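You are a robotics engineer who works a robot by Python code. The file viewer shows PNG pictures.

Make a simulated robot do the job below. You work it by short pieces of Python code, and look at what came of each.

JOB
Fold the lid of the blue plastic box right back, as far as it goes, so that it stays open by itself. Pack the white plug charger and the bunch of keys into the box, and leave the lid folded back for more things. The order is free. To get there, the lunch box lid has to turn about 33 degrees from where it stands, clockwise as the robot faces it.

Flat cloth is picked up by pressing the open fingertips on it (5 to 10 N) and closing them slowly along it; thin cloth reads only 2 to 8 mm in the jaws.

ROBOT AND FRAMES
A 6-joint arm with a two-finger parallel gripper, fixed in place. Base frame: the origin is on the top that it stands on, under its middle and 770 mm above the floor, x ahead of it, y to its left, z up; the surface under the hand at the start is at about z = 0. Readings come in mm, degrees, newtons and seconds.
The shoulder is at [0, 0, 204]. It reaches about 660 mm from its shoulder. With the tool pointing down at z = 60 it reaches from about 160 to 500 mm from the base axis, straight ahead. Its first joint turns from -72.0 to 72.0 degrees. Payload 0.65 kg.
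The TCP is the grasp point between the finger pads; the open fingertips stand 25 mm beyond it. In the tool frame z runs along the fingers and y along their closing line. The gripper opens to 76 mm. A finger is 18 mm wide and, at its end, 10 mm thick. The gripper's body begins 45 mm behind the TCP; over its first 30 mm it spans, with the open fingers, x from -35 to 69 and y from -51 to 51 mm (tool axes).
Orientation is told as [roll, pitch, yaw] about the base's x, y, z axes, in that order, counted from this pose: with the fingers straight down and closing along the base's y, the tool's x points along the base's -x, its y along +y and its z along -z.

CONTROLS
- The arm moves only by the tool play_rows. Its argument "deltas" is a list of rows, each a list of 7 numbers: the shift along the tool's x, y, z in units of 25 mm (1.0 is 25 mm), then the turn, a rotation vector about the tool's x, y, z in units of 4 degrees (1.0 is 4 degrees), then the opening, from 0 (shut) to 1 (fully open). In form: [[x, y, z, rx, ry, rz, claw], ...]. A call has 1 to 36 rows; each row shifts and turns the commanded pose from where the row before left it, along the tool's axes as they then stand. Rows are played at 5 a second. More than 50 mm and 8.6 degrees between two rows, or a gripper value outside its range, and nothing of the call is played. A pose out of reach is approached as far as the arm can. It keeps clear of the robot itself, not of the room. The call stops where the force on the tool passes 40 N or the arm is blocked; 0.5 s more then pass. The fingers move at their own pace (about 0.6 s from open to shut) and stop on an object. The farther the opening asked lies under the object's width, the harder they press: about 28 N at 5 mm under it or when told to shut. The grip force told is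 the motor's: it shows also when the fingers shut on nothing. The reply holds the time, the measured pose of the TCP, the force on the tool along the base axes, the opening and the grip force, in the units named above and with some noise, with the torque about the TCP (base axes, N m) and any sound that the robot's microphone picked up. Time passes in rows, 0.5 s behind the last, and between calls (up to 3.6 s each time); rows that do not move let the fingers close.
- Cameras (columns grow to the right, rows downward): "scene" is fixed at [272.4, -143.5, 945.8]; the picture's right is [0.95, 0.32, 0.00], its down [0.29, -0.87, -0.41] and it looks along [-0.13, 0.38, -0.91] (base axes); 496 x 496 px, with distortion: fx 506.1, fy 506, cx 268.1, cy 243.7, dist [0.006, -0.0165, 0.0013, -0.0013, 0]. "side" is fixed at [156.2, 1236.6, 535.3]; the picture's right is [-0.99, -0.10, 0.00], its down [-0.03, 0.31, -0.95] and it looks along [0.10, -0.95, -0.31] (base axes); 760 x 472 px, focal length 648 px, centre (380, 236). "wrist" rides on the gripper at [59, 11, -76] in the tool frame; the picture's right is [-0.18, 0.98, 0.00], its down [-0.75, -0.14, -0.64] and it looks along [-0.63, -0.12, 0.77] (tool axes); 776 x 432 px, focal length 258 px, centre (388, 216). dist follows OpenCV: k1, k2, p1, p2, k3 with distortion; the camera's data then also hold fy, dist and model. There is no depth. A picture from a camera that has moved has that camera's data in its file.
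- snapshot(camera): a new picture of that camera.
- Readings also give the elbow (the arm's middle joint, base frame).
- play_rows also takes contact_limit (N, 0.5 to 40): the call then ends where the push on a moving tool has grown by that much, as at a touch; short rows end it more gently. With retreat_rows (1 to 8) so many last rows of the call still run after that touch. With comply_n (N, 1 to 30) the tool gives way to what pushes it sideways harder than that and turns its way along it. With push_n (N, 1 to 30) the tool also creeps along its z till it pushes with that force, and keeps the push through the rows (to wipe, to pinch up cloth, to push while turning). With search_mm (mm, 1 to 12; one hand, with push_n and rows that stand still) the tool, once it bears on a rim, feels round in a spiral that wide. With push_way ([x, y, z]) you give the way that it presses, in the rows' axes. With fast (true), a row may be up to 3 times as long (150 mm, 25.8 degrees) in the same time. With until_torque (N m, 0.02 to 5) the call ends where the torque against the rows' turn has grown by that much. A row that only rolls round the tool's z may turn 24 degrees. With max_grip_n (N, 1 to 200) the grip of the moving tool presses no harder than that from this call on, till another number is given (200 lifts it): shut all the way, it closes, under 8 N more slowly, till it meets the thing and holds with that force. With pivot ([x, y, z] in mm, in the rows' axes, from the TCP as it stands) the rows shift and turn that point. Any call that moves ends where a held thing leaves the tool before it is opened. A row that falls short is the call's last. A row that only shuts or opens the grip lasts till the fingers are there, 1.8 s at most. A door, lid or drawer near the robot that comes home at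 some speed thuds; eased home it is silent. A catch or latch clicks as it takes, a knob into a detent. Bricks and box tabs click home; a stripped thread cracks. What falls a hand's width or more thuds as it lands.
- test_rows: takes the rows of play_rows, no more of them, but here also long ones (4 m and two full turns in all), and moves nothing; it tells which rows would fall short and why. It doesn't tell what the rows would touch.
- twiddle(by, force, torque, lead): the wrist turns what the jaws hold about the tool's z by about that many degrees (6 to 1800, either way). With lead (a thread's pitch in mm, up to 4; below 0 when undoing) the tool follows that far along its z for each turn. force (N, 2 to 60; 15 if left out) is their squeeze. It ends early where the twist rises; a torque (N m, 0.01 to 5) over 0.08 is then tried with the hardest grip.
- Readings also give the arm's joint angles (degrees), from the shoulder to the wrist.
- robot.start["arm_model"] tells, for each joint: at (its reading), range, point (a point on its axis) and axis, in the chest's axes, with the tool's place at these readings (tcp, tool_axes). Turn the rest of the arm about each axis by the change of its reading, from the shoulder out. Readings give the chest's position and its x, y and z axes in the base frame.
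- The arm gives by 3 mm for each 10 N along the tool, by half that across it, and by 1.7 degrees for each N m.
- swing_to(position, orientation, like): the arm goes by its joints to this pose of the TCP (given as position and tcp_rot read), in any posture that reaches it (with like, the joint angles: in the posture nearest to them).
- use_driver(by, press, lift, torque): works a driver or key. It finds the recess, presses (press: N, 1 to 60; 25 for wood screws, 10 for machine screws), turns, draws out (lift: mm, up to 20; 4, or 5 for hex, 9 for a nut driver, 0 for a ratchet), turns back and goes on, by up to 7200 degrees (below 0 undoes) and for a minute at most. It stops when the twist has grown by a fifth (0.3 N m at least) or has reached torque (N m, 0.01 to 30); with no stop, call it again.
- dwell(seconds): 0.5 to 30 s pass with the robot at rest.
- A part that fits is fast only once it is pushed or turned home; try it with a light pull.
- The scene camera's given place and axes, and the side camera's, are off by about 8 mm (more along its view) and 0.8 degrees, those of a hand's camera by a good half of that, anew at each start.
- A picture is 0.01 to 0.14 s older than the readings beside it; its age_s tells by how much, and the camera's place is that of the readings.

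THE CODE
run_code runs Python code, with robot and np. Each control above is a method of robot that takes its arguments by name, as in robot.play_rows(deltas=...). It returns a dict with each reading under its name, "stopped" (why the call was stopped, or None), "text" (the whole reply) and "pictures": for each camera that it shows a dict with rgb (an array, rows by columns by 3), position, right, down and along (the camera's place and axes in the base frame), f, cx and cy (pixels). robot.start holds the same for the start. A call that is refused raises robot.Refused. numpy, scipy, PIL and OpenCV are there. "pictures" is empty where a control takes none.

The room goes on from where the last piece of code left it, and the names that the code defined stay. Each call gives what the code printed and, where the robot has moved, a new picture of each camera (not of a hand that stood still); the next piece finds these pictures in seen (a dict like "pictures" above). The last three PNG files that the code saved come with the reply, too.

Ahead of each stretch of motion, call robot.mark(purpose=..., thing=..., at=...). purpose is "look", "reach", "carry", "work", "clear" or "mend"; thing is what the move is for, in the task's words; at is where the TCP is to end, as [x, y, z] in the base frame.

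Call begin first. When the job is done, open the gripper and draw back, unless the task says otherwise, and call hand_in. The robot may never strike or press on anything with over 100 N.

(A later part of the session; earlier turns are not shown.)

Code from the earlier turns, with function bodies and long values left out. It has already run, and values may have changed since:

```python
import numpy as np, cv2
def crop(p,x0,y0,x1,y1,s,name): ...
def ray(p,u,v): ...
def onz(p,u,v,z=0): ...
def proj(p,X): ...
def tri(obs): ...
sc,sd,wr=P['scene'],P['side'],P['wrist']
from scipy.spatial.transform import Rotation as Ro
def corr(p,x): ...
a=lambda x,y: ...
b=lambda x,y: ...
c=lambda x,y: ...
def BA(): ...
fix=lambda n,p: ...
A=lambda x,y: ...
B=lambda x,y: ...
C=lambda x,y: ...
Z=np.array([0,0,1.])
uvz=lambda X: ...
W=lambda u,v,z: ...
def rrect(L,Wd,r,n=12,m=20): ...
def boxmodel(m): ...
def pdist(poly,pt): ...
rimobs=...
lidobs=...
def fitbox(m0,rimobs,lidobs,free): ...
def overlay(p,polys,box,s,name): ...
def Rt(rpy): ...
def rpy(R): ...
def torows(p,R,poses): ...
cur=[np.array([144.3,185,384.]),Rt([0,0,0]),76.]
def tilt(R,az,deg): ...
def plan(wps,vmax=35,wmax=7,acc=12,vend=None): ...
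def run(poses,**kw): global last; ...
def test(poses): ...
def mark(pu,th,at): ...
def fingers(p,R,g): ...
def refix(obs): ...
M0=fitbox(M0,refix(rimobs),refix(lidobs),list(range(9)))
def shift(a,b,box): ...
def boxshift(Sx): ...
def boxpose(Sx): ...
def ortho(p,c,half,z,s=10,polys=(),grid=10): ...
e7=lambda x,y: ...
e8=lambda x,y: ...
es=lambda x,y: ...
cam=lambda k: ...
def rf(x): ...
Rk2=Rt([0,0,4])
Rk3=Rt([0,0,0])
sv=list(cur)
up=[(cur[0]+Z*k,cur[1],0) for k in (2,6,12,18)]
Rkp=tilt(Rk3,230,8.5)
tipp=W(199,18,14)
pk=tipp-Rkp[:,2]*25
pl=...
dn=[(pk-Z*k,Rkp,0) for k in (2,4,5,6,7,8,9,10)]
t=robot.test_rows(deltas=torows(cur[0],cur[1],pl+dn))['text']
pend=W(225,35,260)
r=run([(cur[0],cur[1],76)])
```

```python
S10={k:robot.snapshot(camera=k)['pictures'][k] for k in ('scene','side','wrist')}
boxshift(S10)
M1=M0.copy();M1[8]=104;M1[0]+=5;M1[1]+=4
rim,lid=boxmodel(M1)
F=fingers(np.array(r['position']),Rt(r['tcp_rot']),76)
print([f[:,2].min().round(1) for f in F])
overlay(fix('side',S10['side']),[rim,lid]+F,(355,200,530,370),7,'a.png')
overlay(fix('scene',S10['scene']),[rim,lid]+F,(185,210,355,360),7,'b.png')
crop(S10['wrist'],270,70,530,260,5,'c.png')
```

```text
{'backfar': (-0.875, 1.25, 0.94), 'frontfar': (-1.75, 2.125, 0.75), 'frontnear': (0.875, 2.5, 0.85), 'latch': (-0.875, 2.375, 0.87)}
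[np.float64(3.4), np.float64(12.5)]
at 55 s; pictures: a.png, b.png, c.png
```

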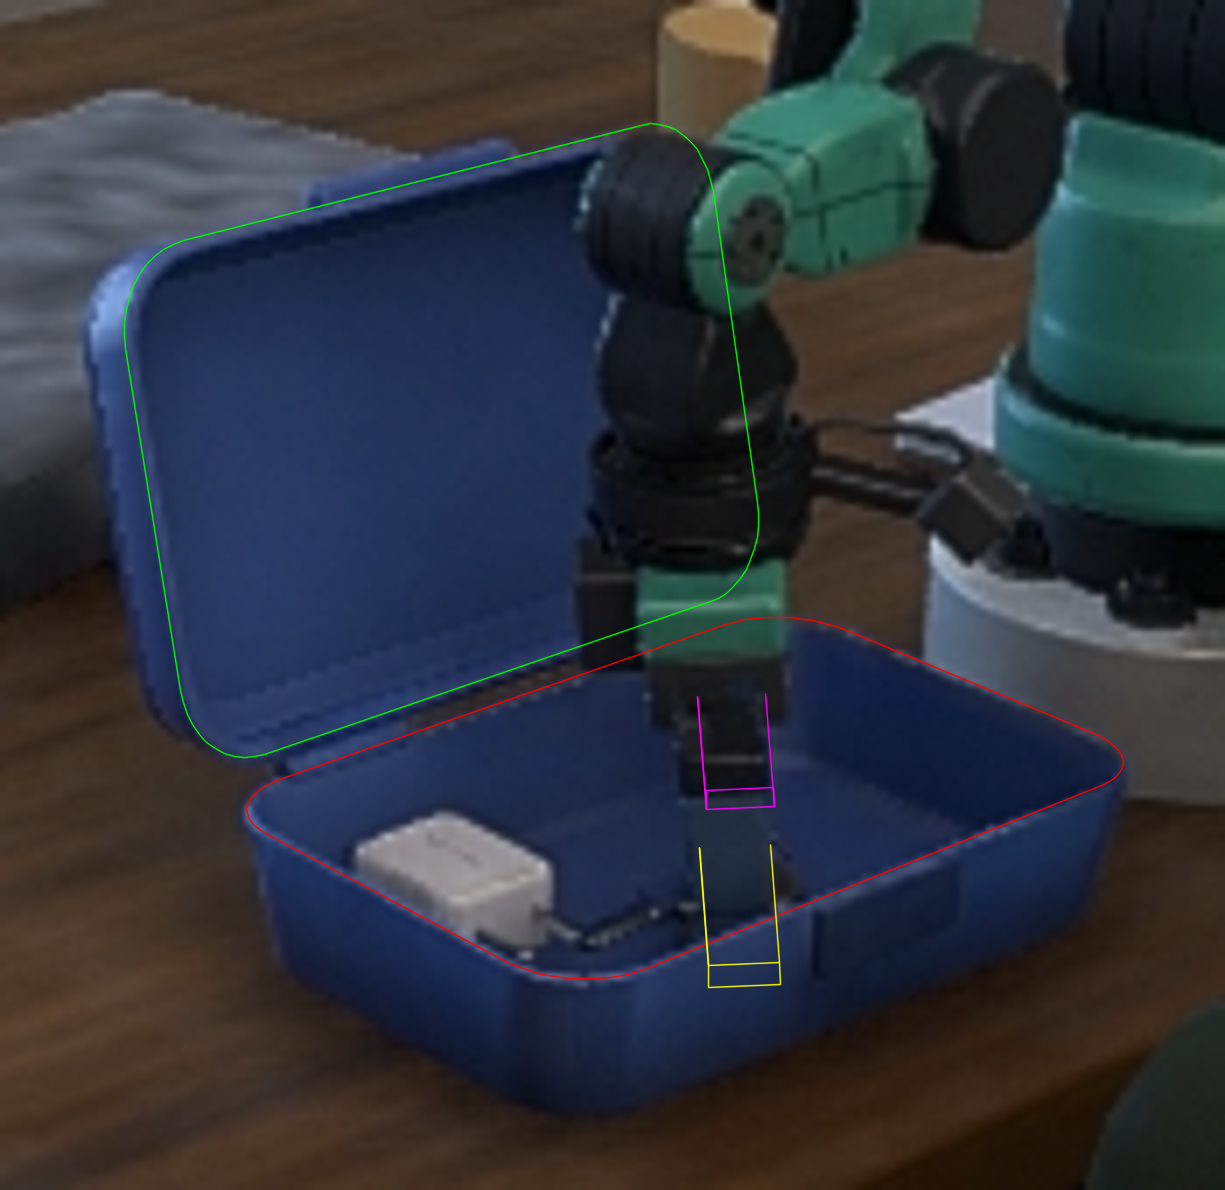

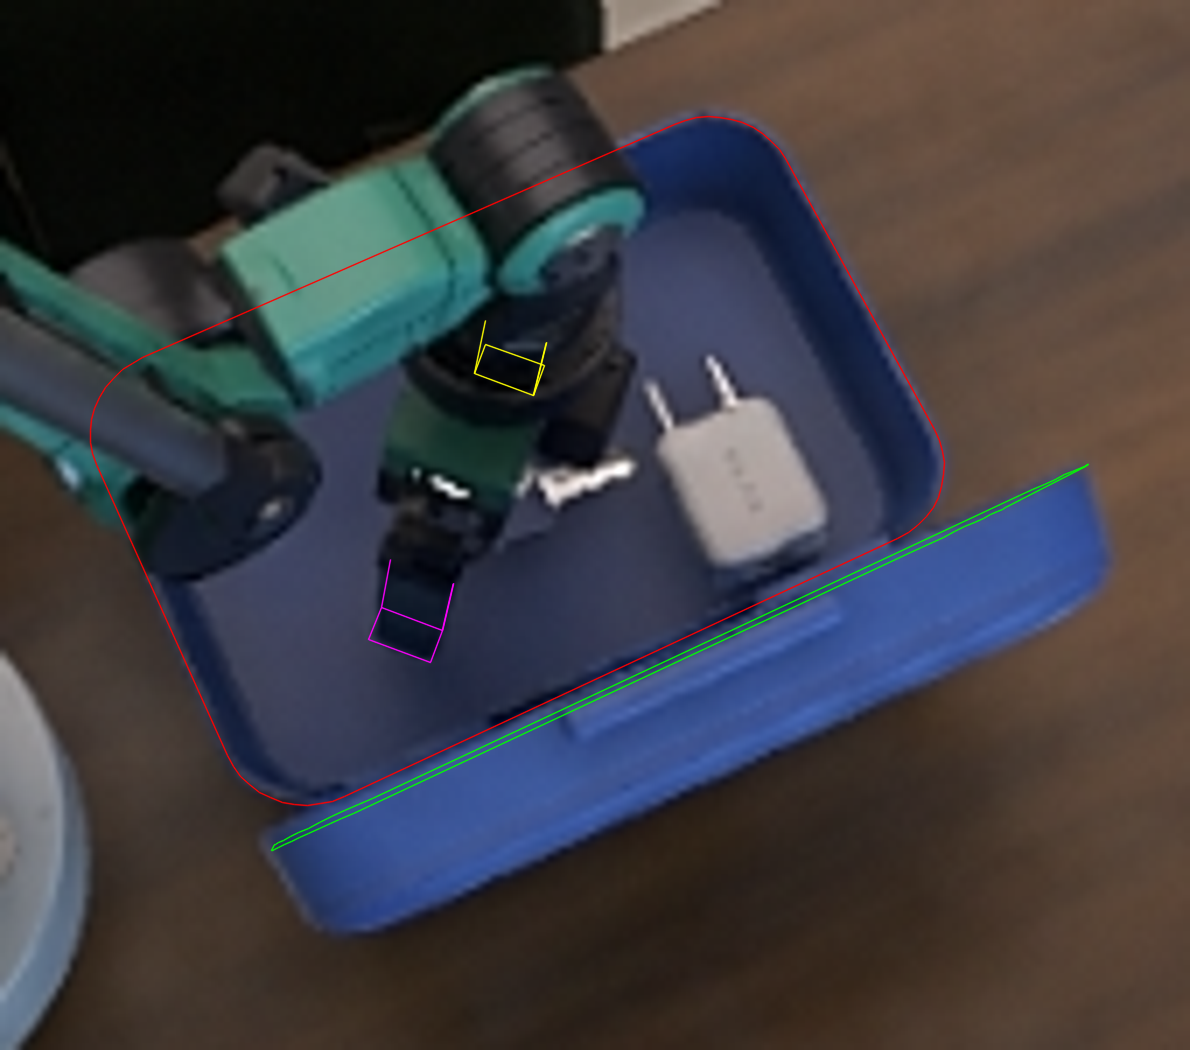

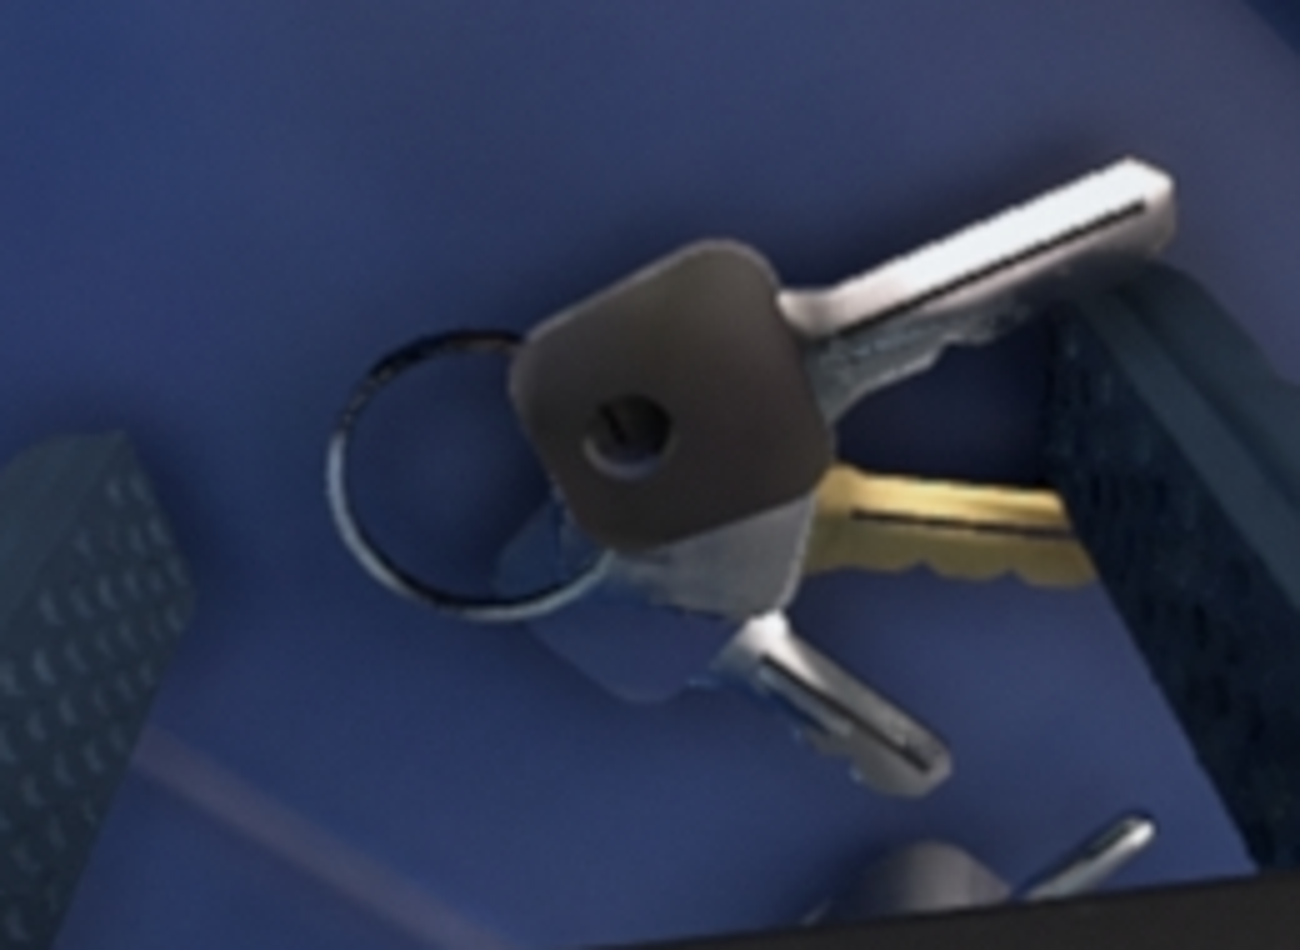

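```python
p0,Rq=cur[0].copy(),cur[1].copy()
piv=p0+Rq@np.array([-9,40,25]);print(piv)
def lean(d,dz=0.5):
    Q=Ro.from_rotvec(np.radians(d)*np.array([0,1,0.])).as_matrix();return (piv+Q@(p0-piv)+Z*dz,Q@Rq,76)
pl=[lean(d) for d in (1.5,3.5,6,8.5,10.5,12)]
t=robot.test_rows(deltas=torows(cur[0],cur[1],pl))['text'];print(t)
print([uvz(pl[-1][0]+pl[-1][1]@np.array(q)) for q in [(-35,-51,-45),(-35,-51,-75),(-35,-35,-166),(-9,-50,25)]])
if t.startswith('every'):
    mark('mend','bunch of keys',pl[-1][0])
    r=run(pl,contact_limit=10)
    crop(robot.snapshot(camera='wrist')['pictures']['wrist'],270,70,530,260,5,'c.png')
```

```text
[137.38421501 193.28754933   3.85965516]
every row is in reach
[array([208.5, -51.5,  72.5]), array([217. , -55.5, 101. ]), array([253.7, -56.2, 185.8]), array([171.9, -23.8,  13.6])]
6 rows; t: 56.1
position: [137.2, 157.0, 34.7]
tcp_rot: [-6.3, 17.5, -0.3]
ft_force: [0.2, -0.8, 1.6]
wrist_torque: [0.01, -0.01, 0.0]
gripper_width: 76.2
grip_force: 0.1
joint angles: [-42.9, 27.2, 0.0, 161.2, 7.5, 107.0, 43.4]
elbow: [68.9, 62.2, 382.5]
joints allow a turn about the tool's z of: [120.0, -210.0]
chest position: [0.2, 0.3, 204.9]
chest axes: [[1.0, 0.0, 0.0], [0.0, 1.0, 0.0], [0.0, 0.0, 1.0]]
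cmd [136.9 156.2  34.9] [-6.2 17.2 -0.7] uvz meas [207.9  15.5  34.7]
at 56 s; pictures: scene, wrist, side, c.png
```

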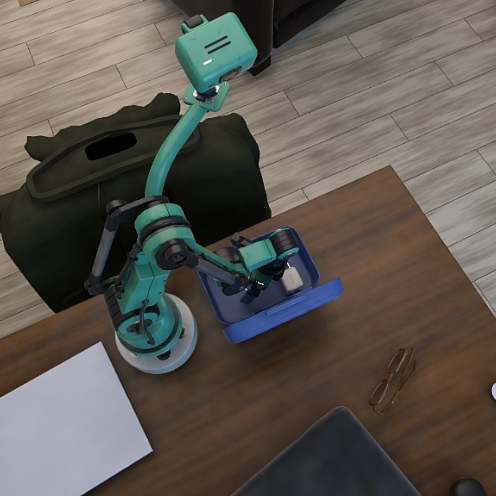

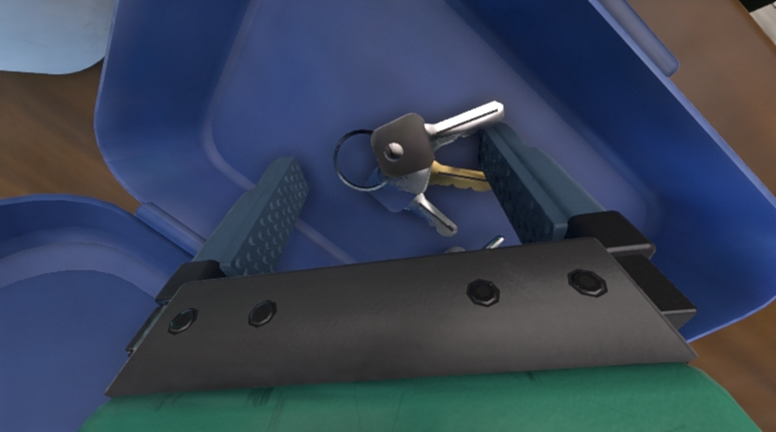

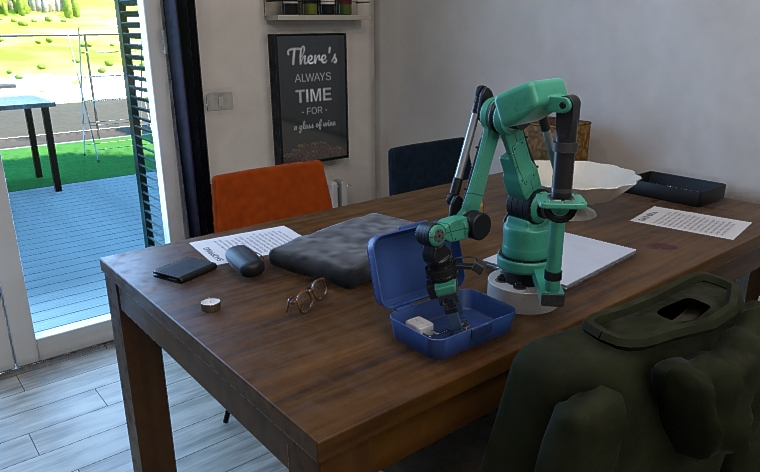

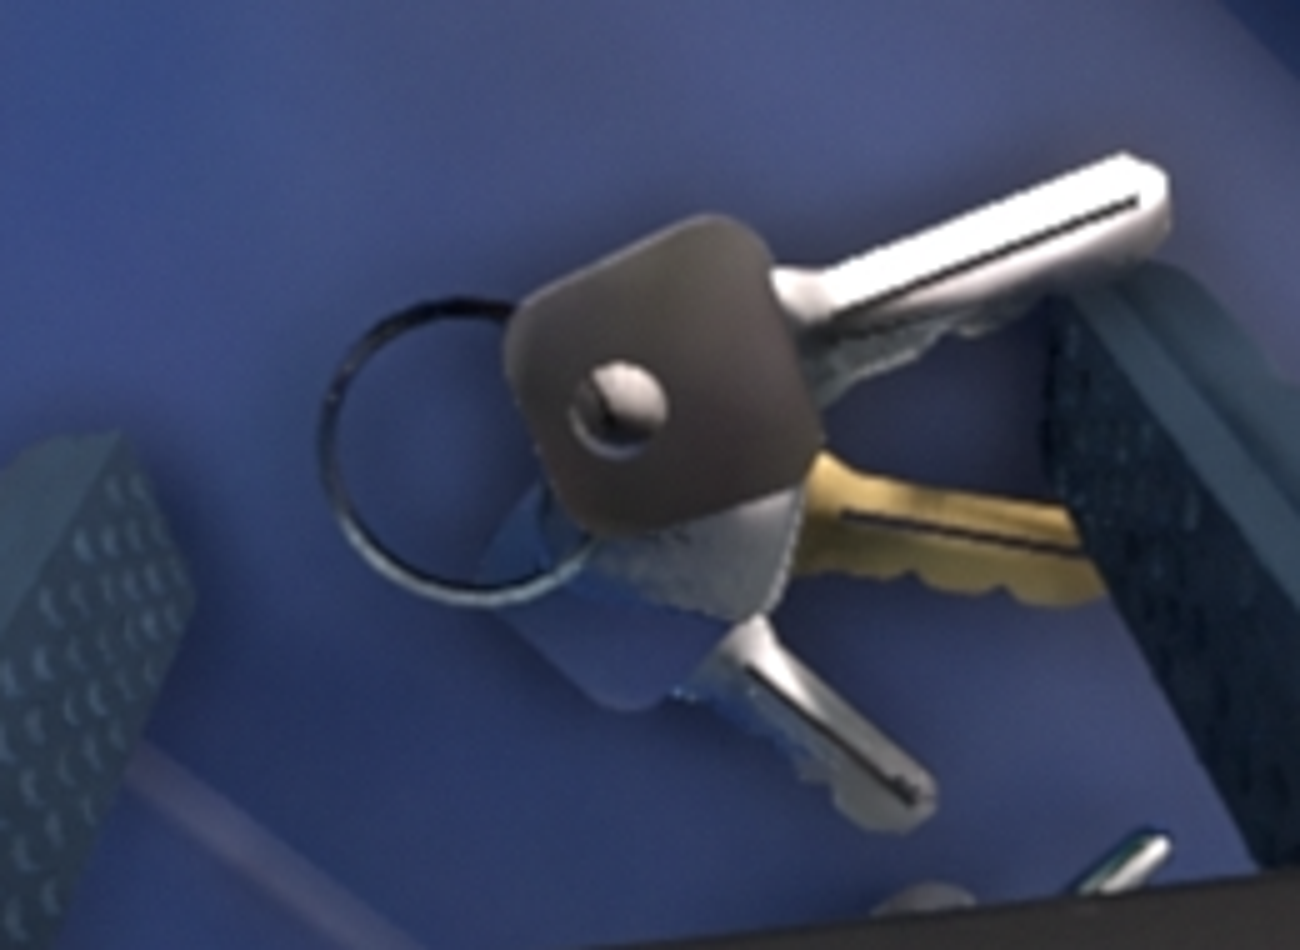

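```python
p0,Rq=cur[0].copy(),cur[1].copy()
pl=[(p0+np.array(d),Rq,76) for d in [(0,2,.7),(0,5,1.3),(0,8,2.5),(0,9.5,7),(0,10,14)]]
mark('clear','bunch of keys',pl[-1][0])
r=run(pl)
crop(robot.snapshot(camera='wrist')['pictures']['wrist'],270,70,530,260,5,'c.png')
```

```text
5 rows; t: 57.6
position: [137.7, 165.6, 50.0]
tcp_rot: [-6.3, 17.5, -0.4]
ft_force: [0.0, -0.2, -0.3]
wrist_torque: [-0.01, -0.01, 0.0]
gripper_width: 76.2
grip_force: 0.1
joint angles: [-44.5, 23.2, 0.0, 155.2, 7.9, 106.8, 45.1]
elbow: [58.0, 56.3, 385.4]
joints allow a turn about the tool's z of: [120.0, -210.0]
chest position: [0.2, 0.3, 204.9]
chest axes: [[1.0, 0.0, 0.0], [0.0, 1.0, 0.0], [0.0, 0.0, 1.0]]
cmd [136.9 166.2  48.9] [-6.2 17.2 -0.7] uvz meas [214.3  21.2  50. ]
at 58 s; pictures: scene, wrist, side, c.png
```

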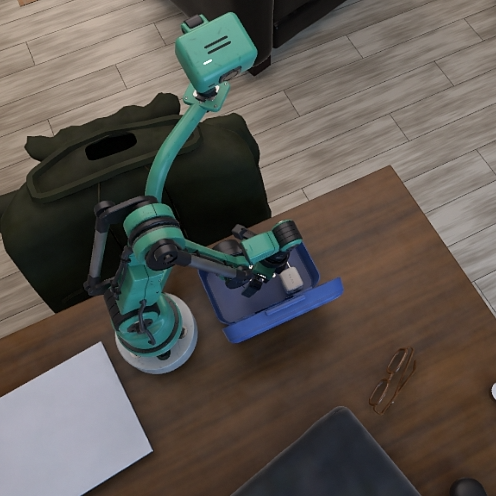

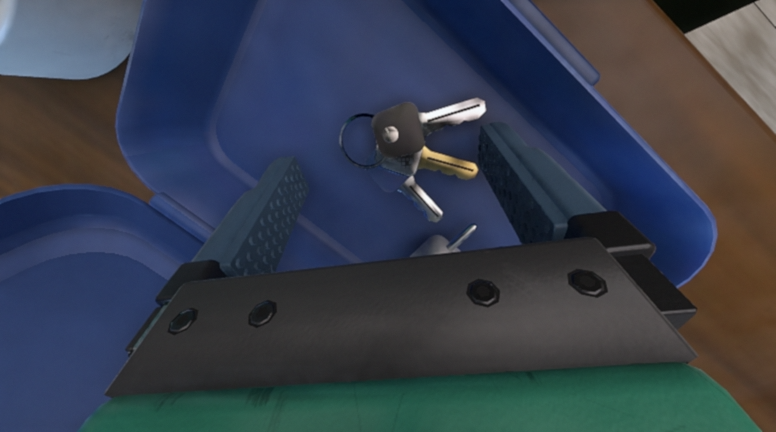

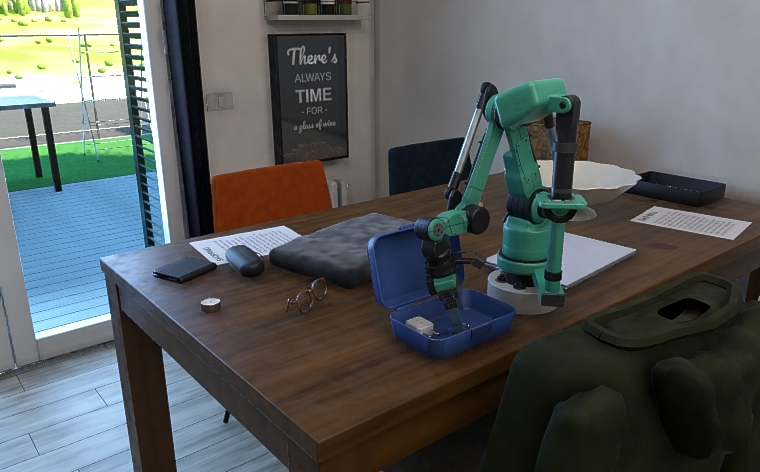

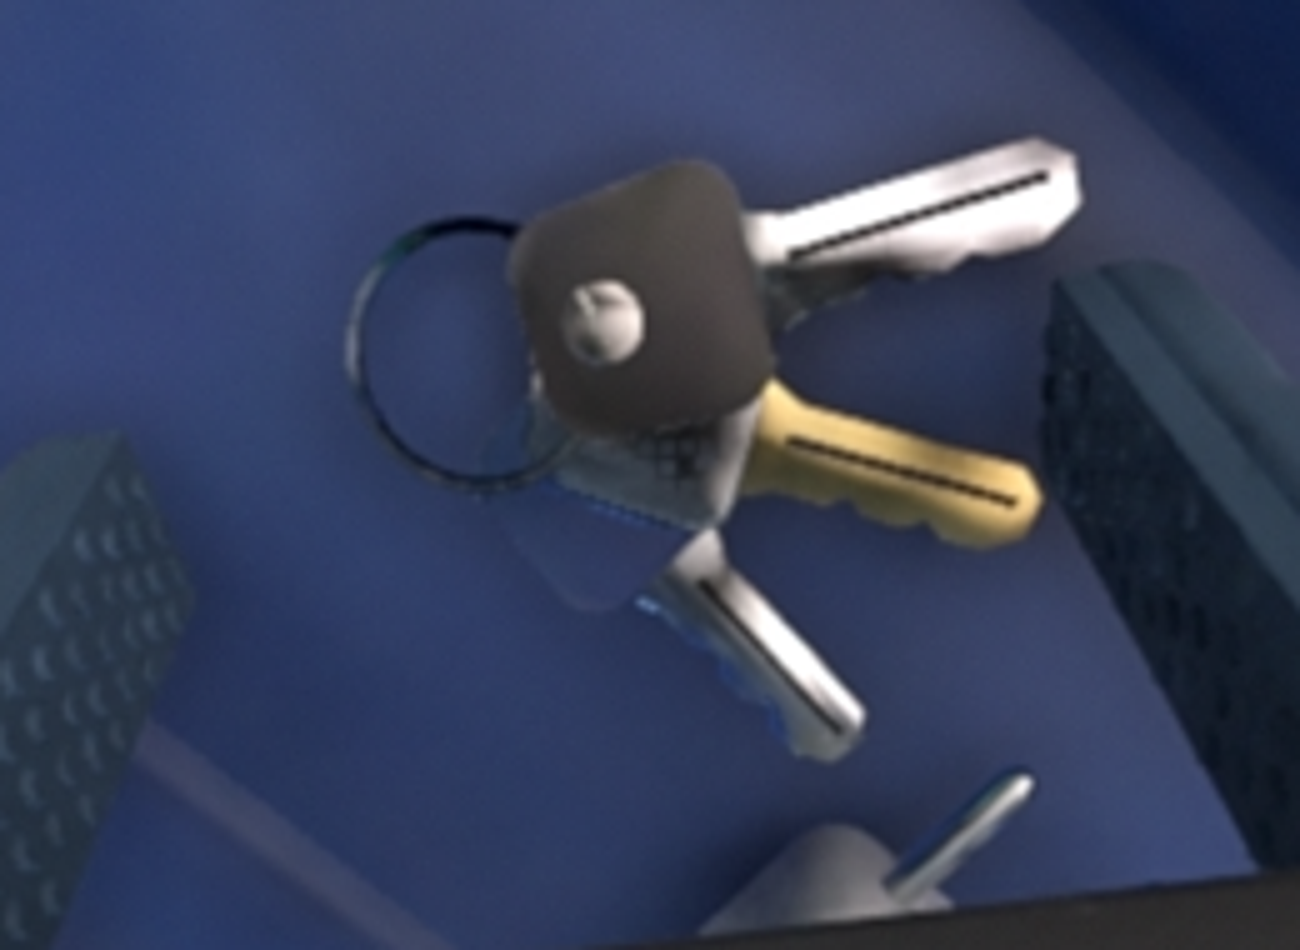

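```python
pend=W(232,35,280)
pl=plan([(W(220,28,130),Rt([-2,6,0]),76),(pend,Rt([0,0,0]),76)])
t=robot.test_rows(deltas=torows(cur[0],cur[1],pl))['text'];print(t)
if t.startswith('every'):
    mark('clear','blue plastic box',pend)
    r=run(pl)
    SF={k:robot.snapshot(camera=k)['pictures'][k] for k in ('scene','side','wrist')}
    crop(SF['side'],355,200,530,370,7,'a.png');crop(SF['scene'],185,210,355,360,7,'b.png');crop(SF['wrist'],190,0,510,260,4,'c.png')
```

```text
every row is in reach
10 rows; t: 59.8
position: [141.8, 188.3, 279.1]
tcp_rot: [-0.3, 0.5, 0.4]
ft_force: [0.4, 0.0, -0.1]
wrist_torque: [0.0, 0.01, -0.01]
gripper_width: 76.2
grip_force: 0.1
joint angles: [-52.7, -16.1, 0.0, 75.8, 0.1, 90.6, 52.3]
elbow: [-32.1, -43.8, 393.6]
joints allow a turn about the tool's z of: [120.0, -220.0]
chest position: [0.2, 0.3, 204.9]
chest axes: [[1.0, 0.0, 0.0], [0.0, 1.0, 0.0], [0.0, 0.0, 1.0]]
cmd [140.6 187.8 280. ] [ 0.  0. -0.] uvz meas [233.2  34.5 279.1]
at 60 s; pictures: scene, wrist, side, a.png, b.png, c.png
```

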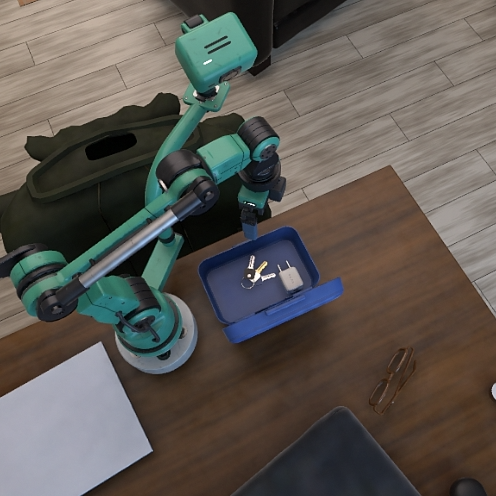

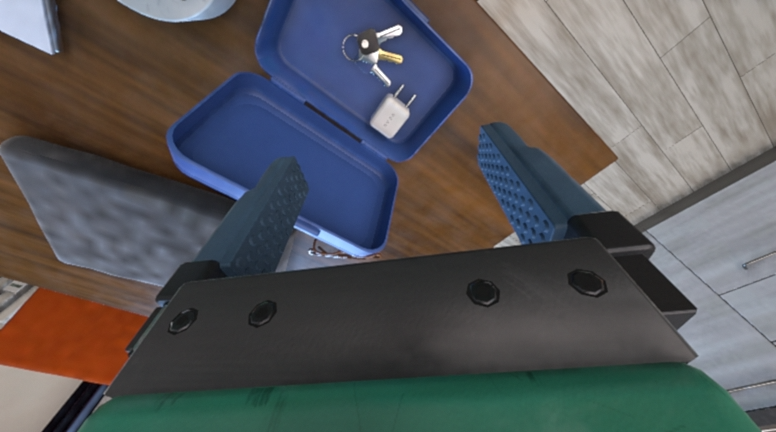

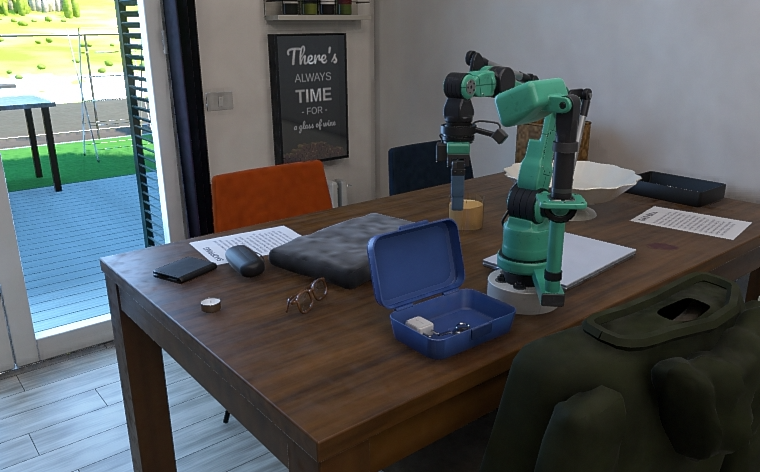

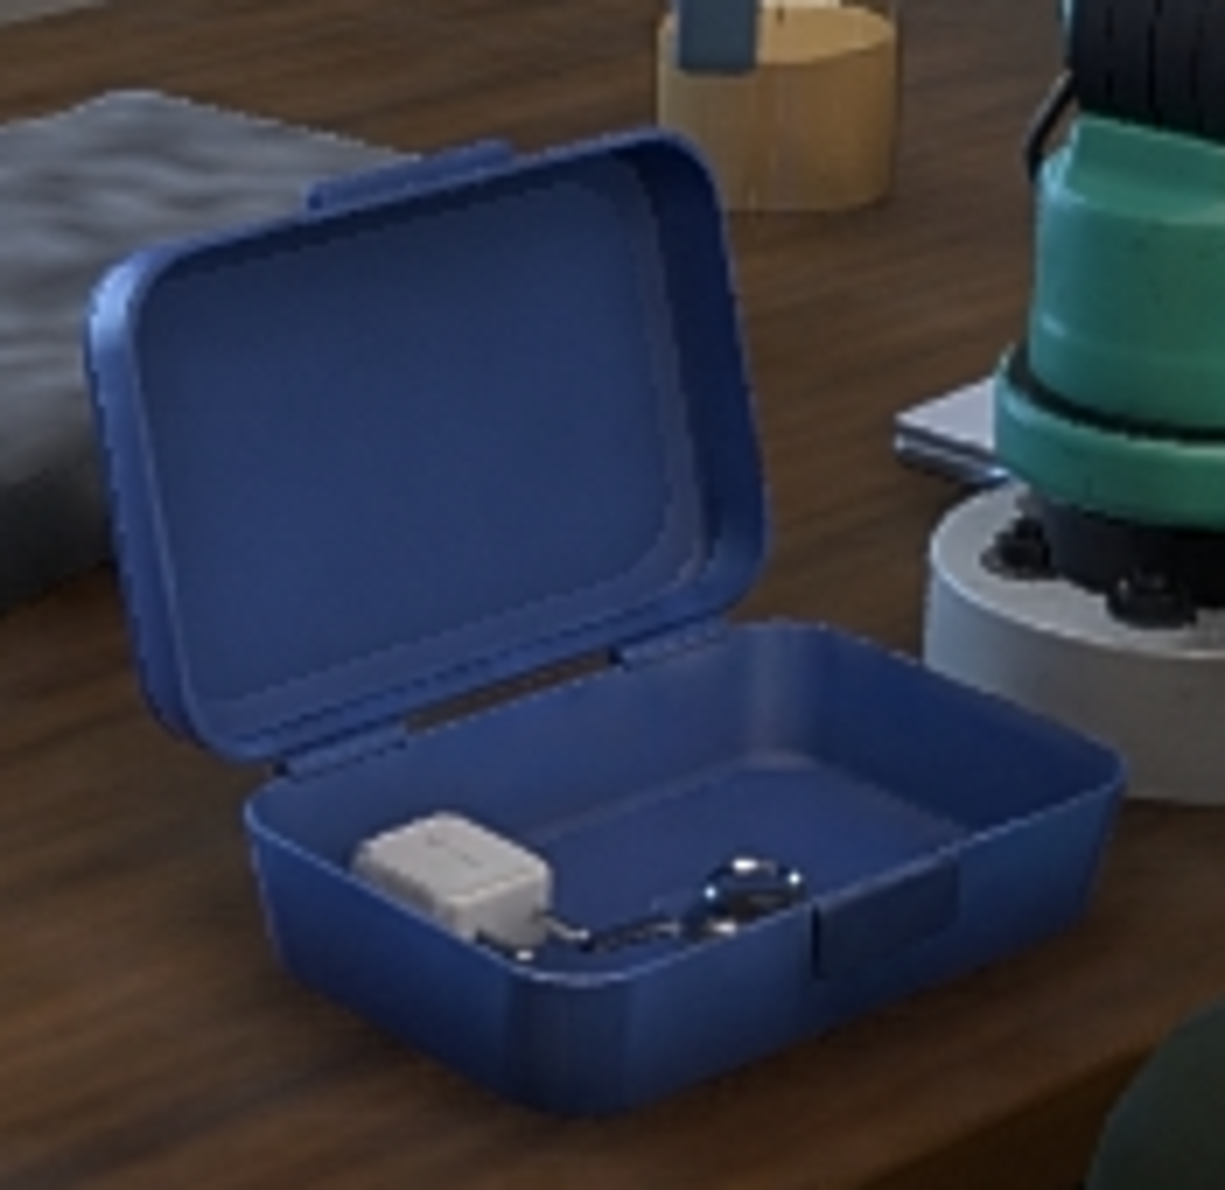

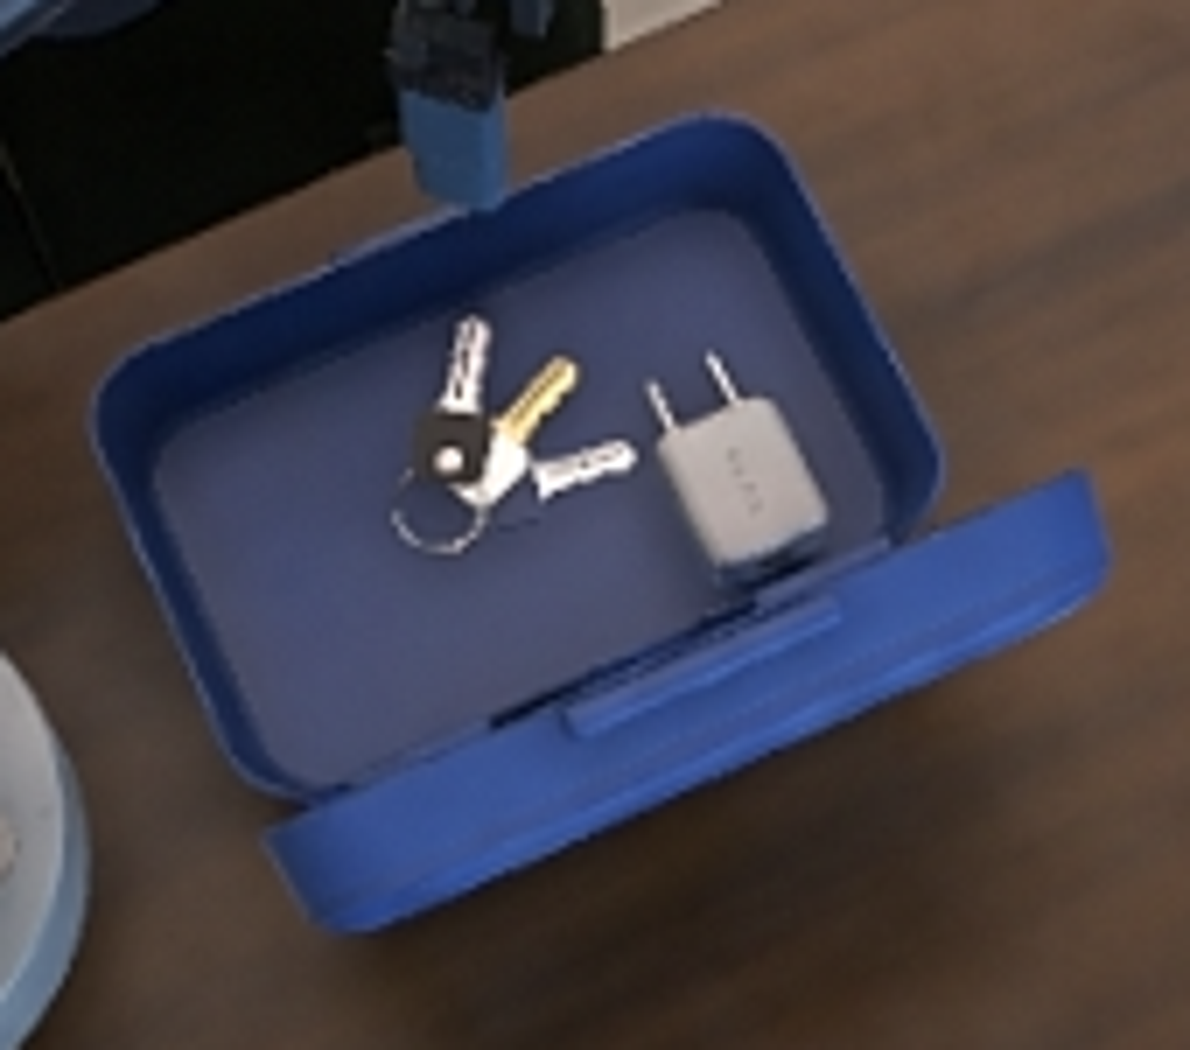

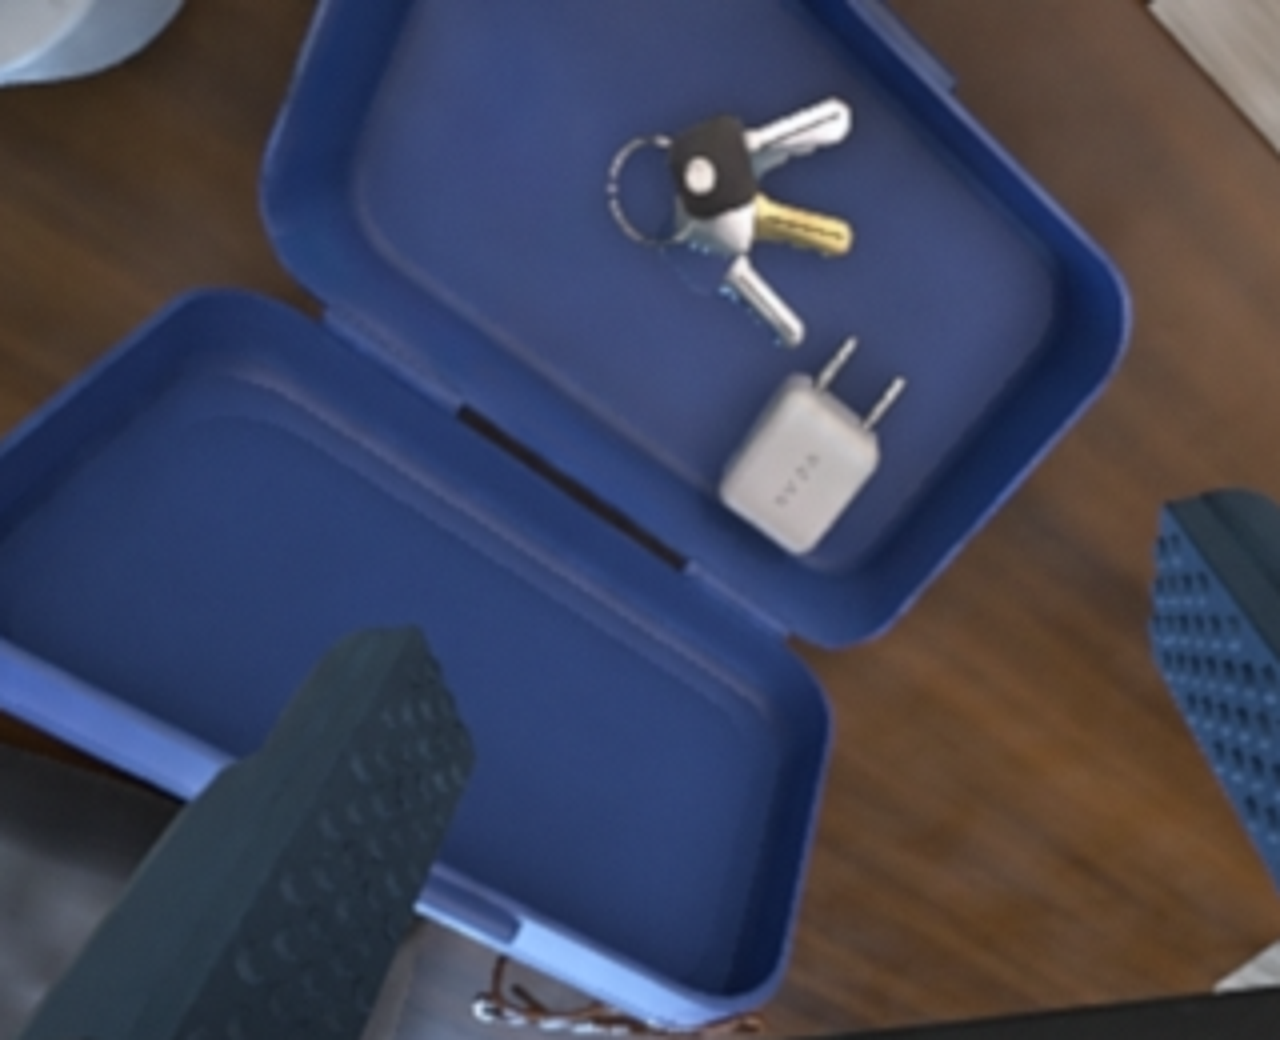

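```python
sc2,sd2,wr2=fix('scene',sc),fix('side',sd),fix('wrist',wr)
M0=fitbox(M0,refix(rimobs),refix(lidobs),list(range(9)))
wf=fix('wrist',SF['wrist'])
A=lambda x,y:(sc2,185+x/7,210+y/7);B=lambda x,y:(sd2,355+x/7,200+y/7);C=lambda x,y:(wf,190+x/4,y/4)
ro_=[A(*q) for q in [(200,320),(600,152),(710,112),(850,285),(942,460),(92,420),(160,600),(240,770)]]+[B(*q) for q in [(247,815),(400,905),(590,983),(720,945),(1040,820),(1127,772),(970,688),(780,622)]]+[C(*q) for q in [(262,195),(300,60),(1040,195),(1130,310),(1020,480),(840,645)]]
lo_=[A(*q) for q in [(265,833),(1085,470),(1000,503)]]+[B(*q) for q in [(250,230),(580,148),(660,130),(735,330),(770,530),(130,330),(160,530),(245,760),(520,685)]]+[C(*q) for q in [(100,368),(225,290),(830,720),(810,860),(730,1010),(600,955),(120,700)]]
MF=fitbox(M1,ro_,lo_,[0,1,2,8]);print('change',(MF-M0).round(1))
```

```text
fit [2.113e+02 1.130e+01 2.000e-01 2.088e+02 1.364e+02 2.330e+01 4.170e+01
 5.000e+00 7.160e+01] rms 0.61
fit [216.2  17.9  -1.2 208.7 136.2  23.3  42.    5.  103.5] rms 0.77
change [ 4.9  6.6 -1.3 -0.1 -0.2 -0.   0.4  0.  31.9]
at 60 s; pictures: none, as the robot has not moved
```

Request:
hand_in()

```text
Handed in.
```

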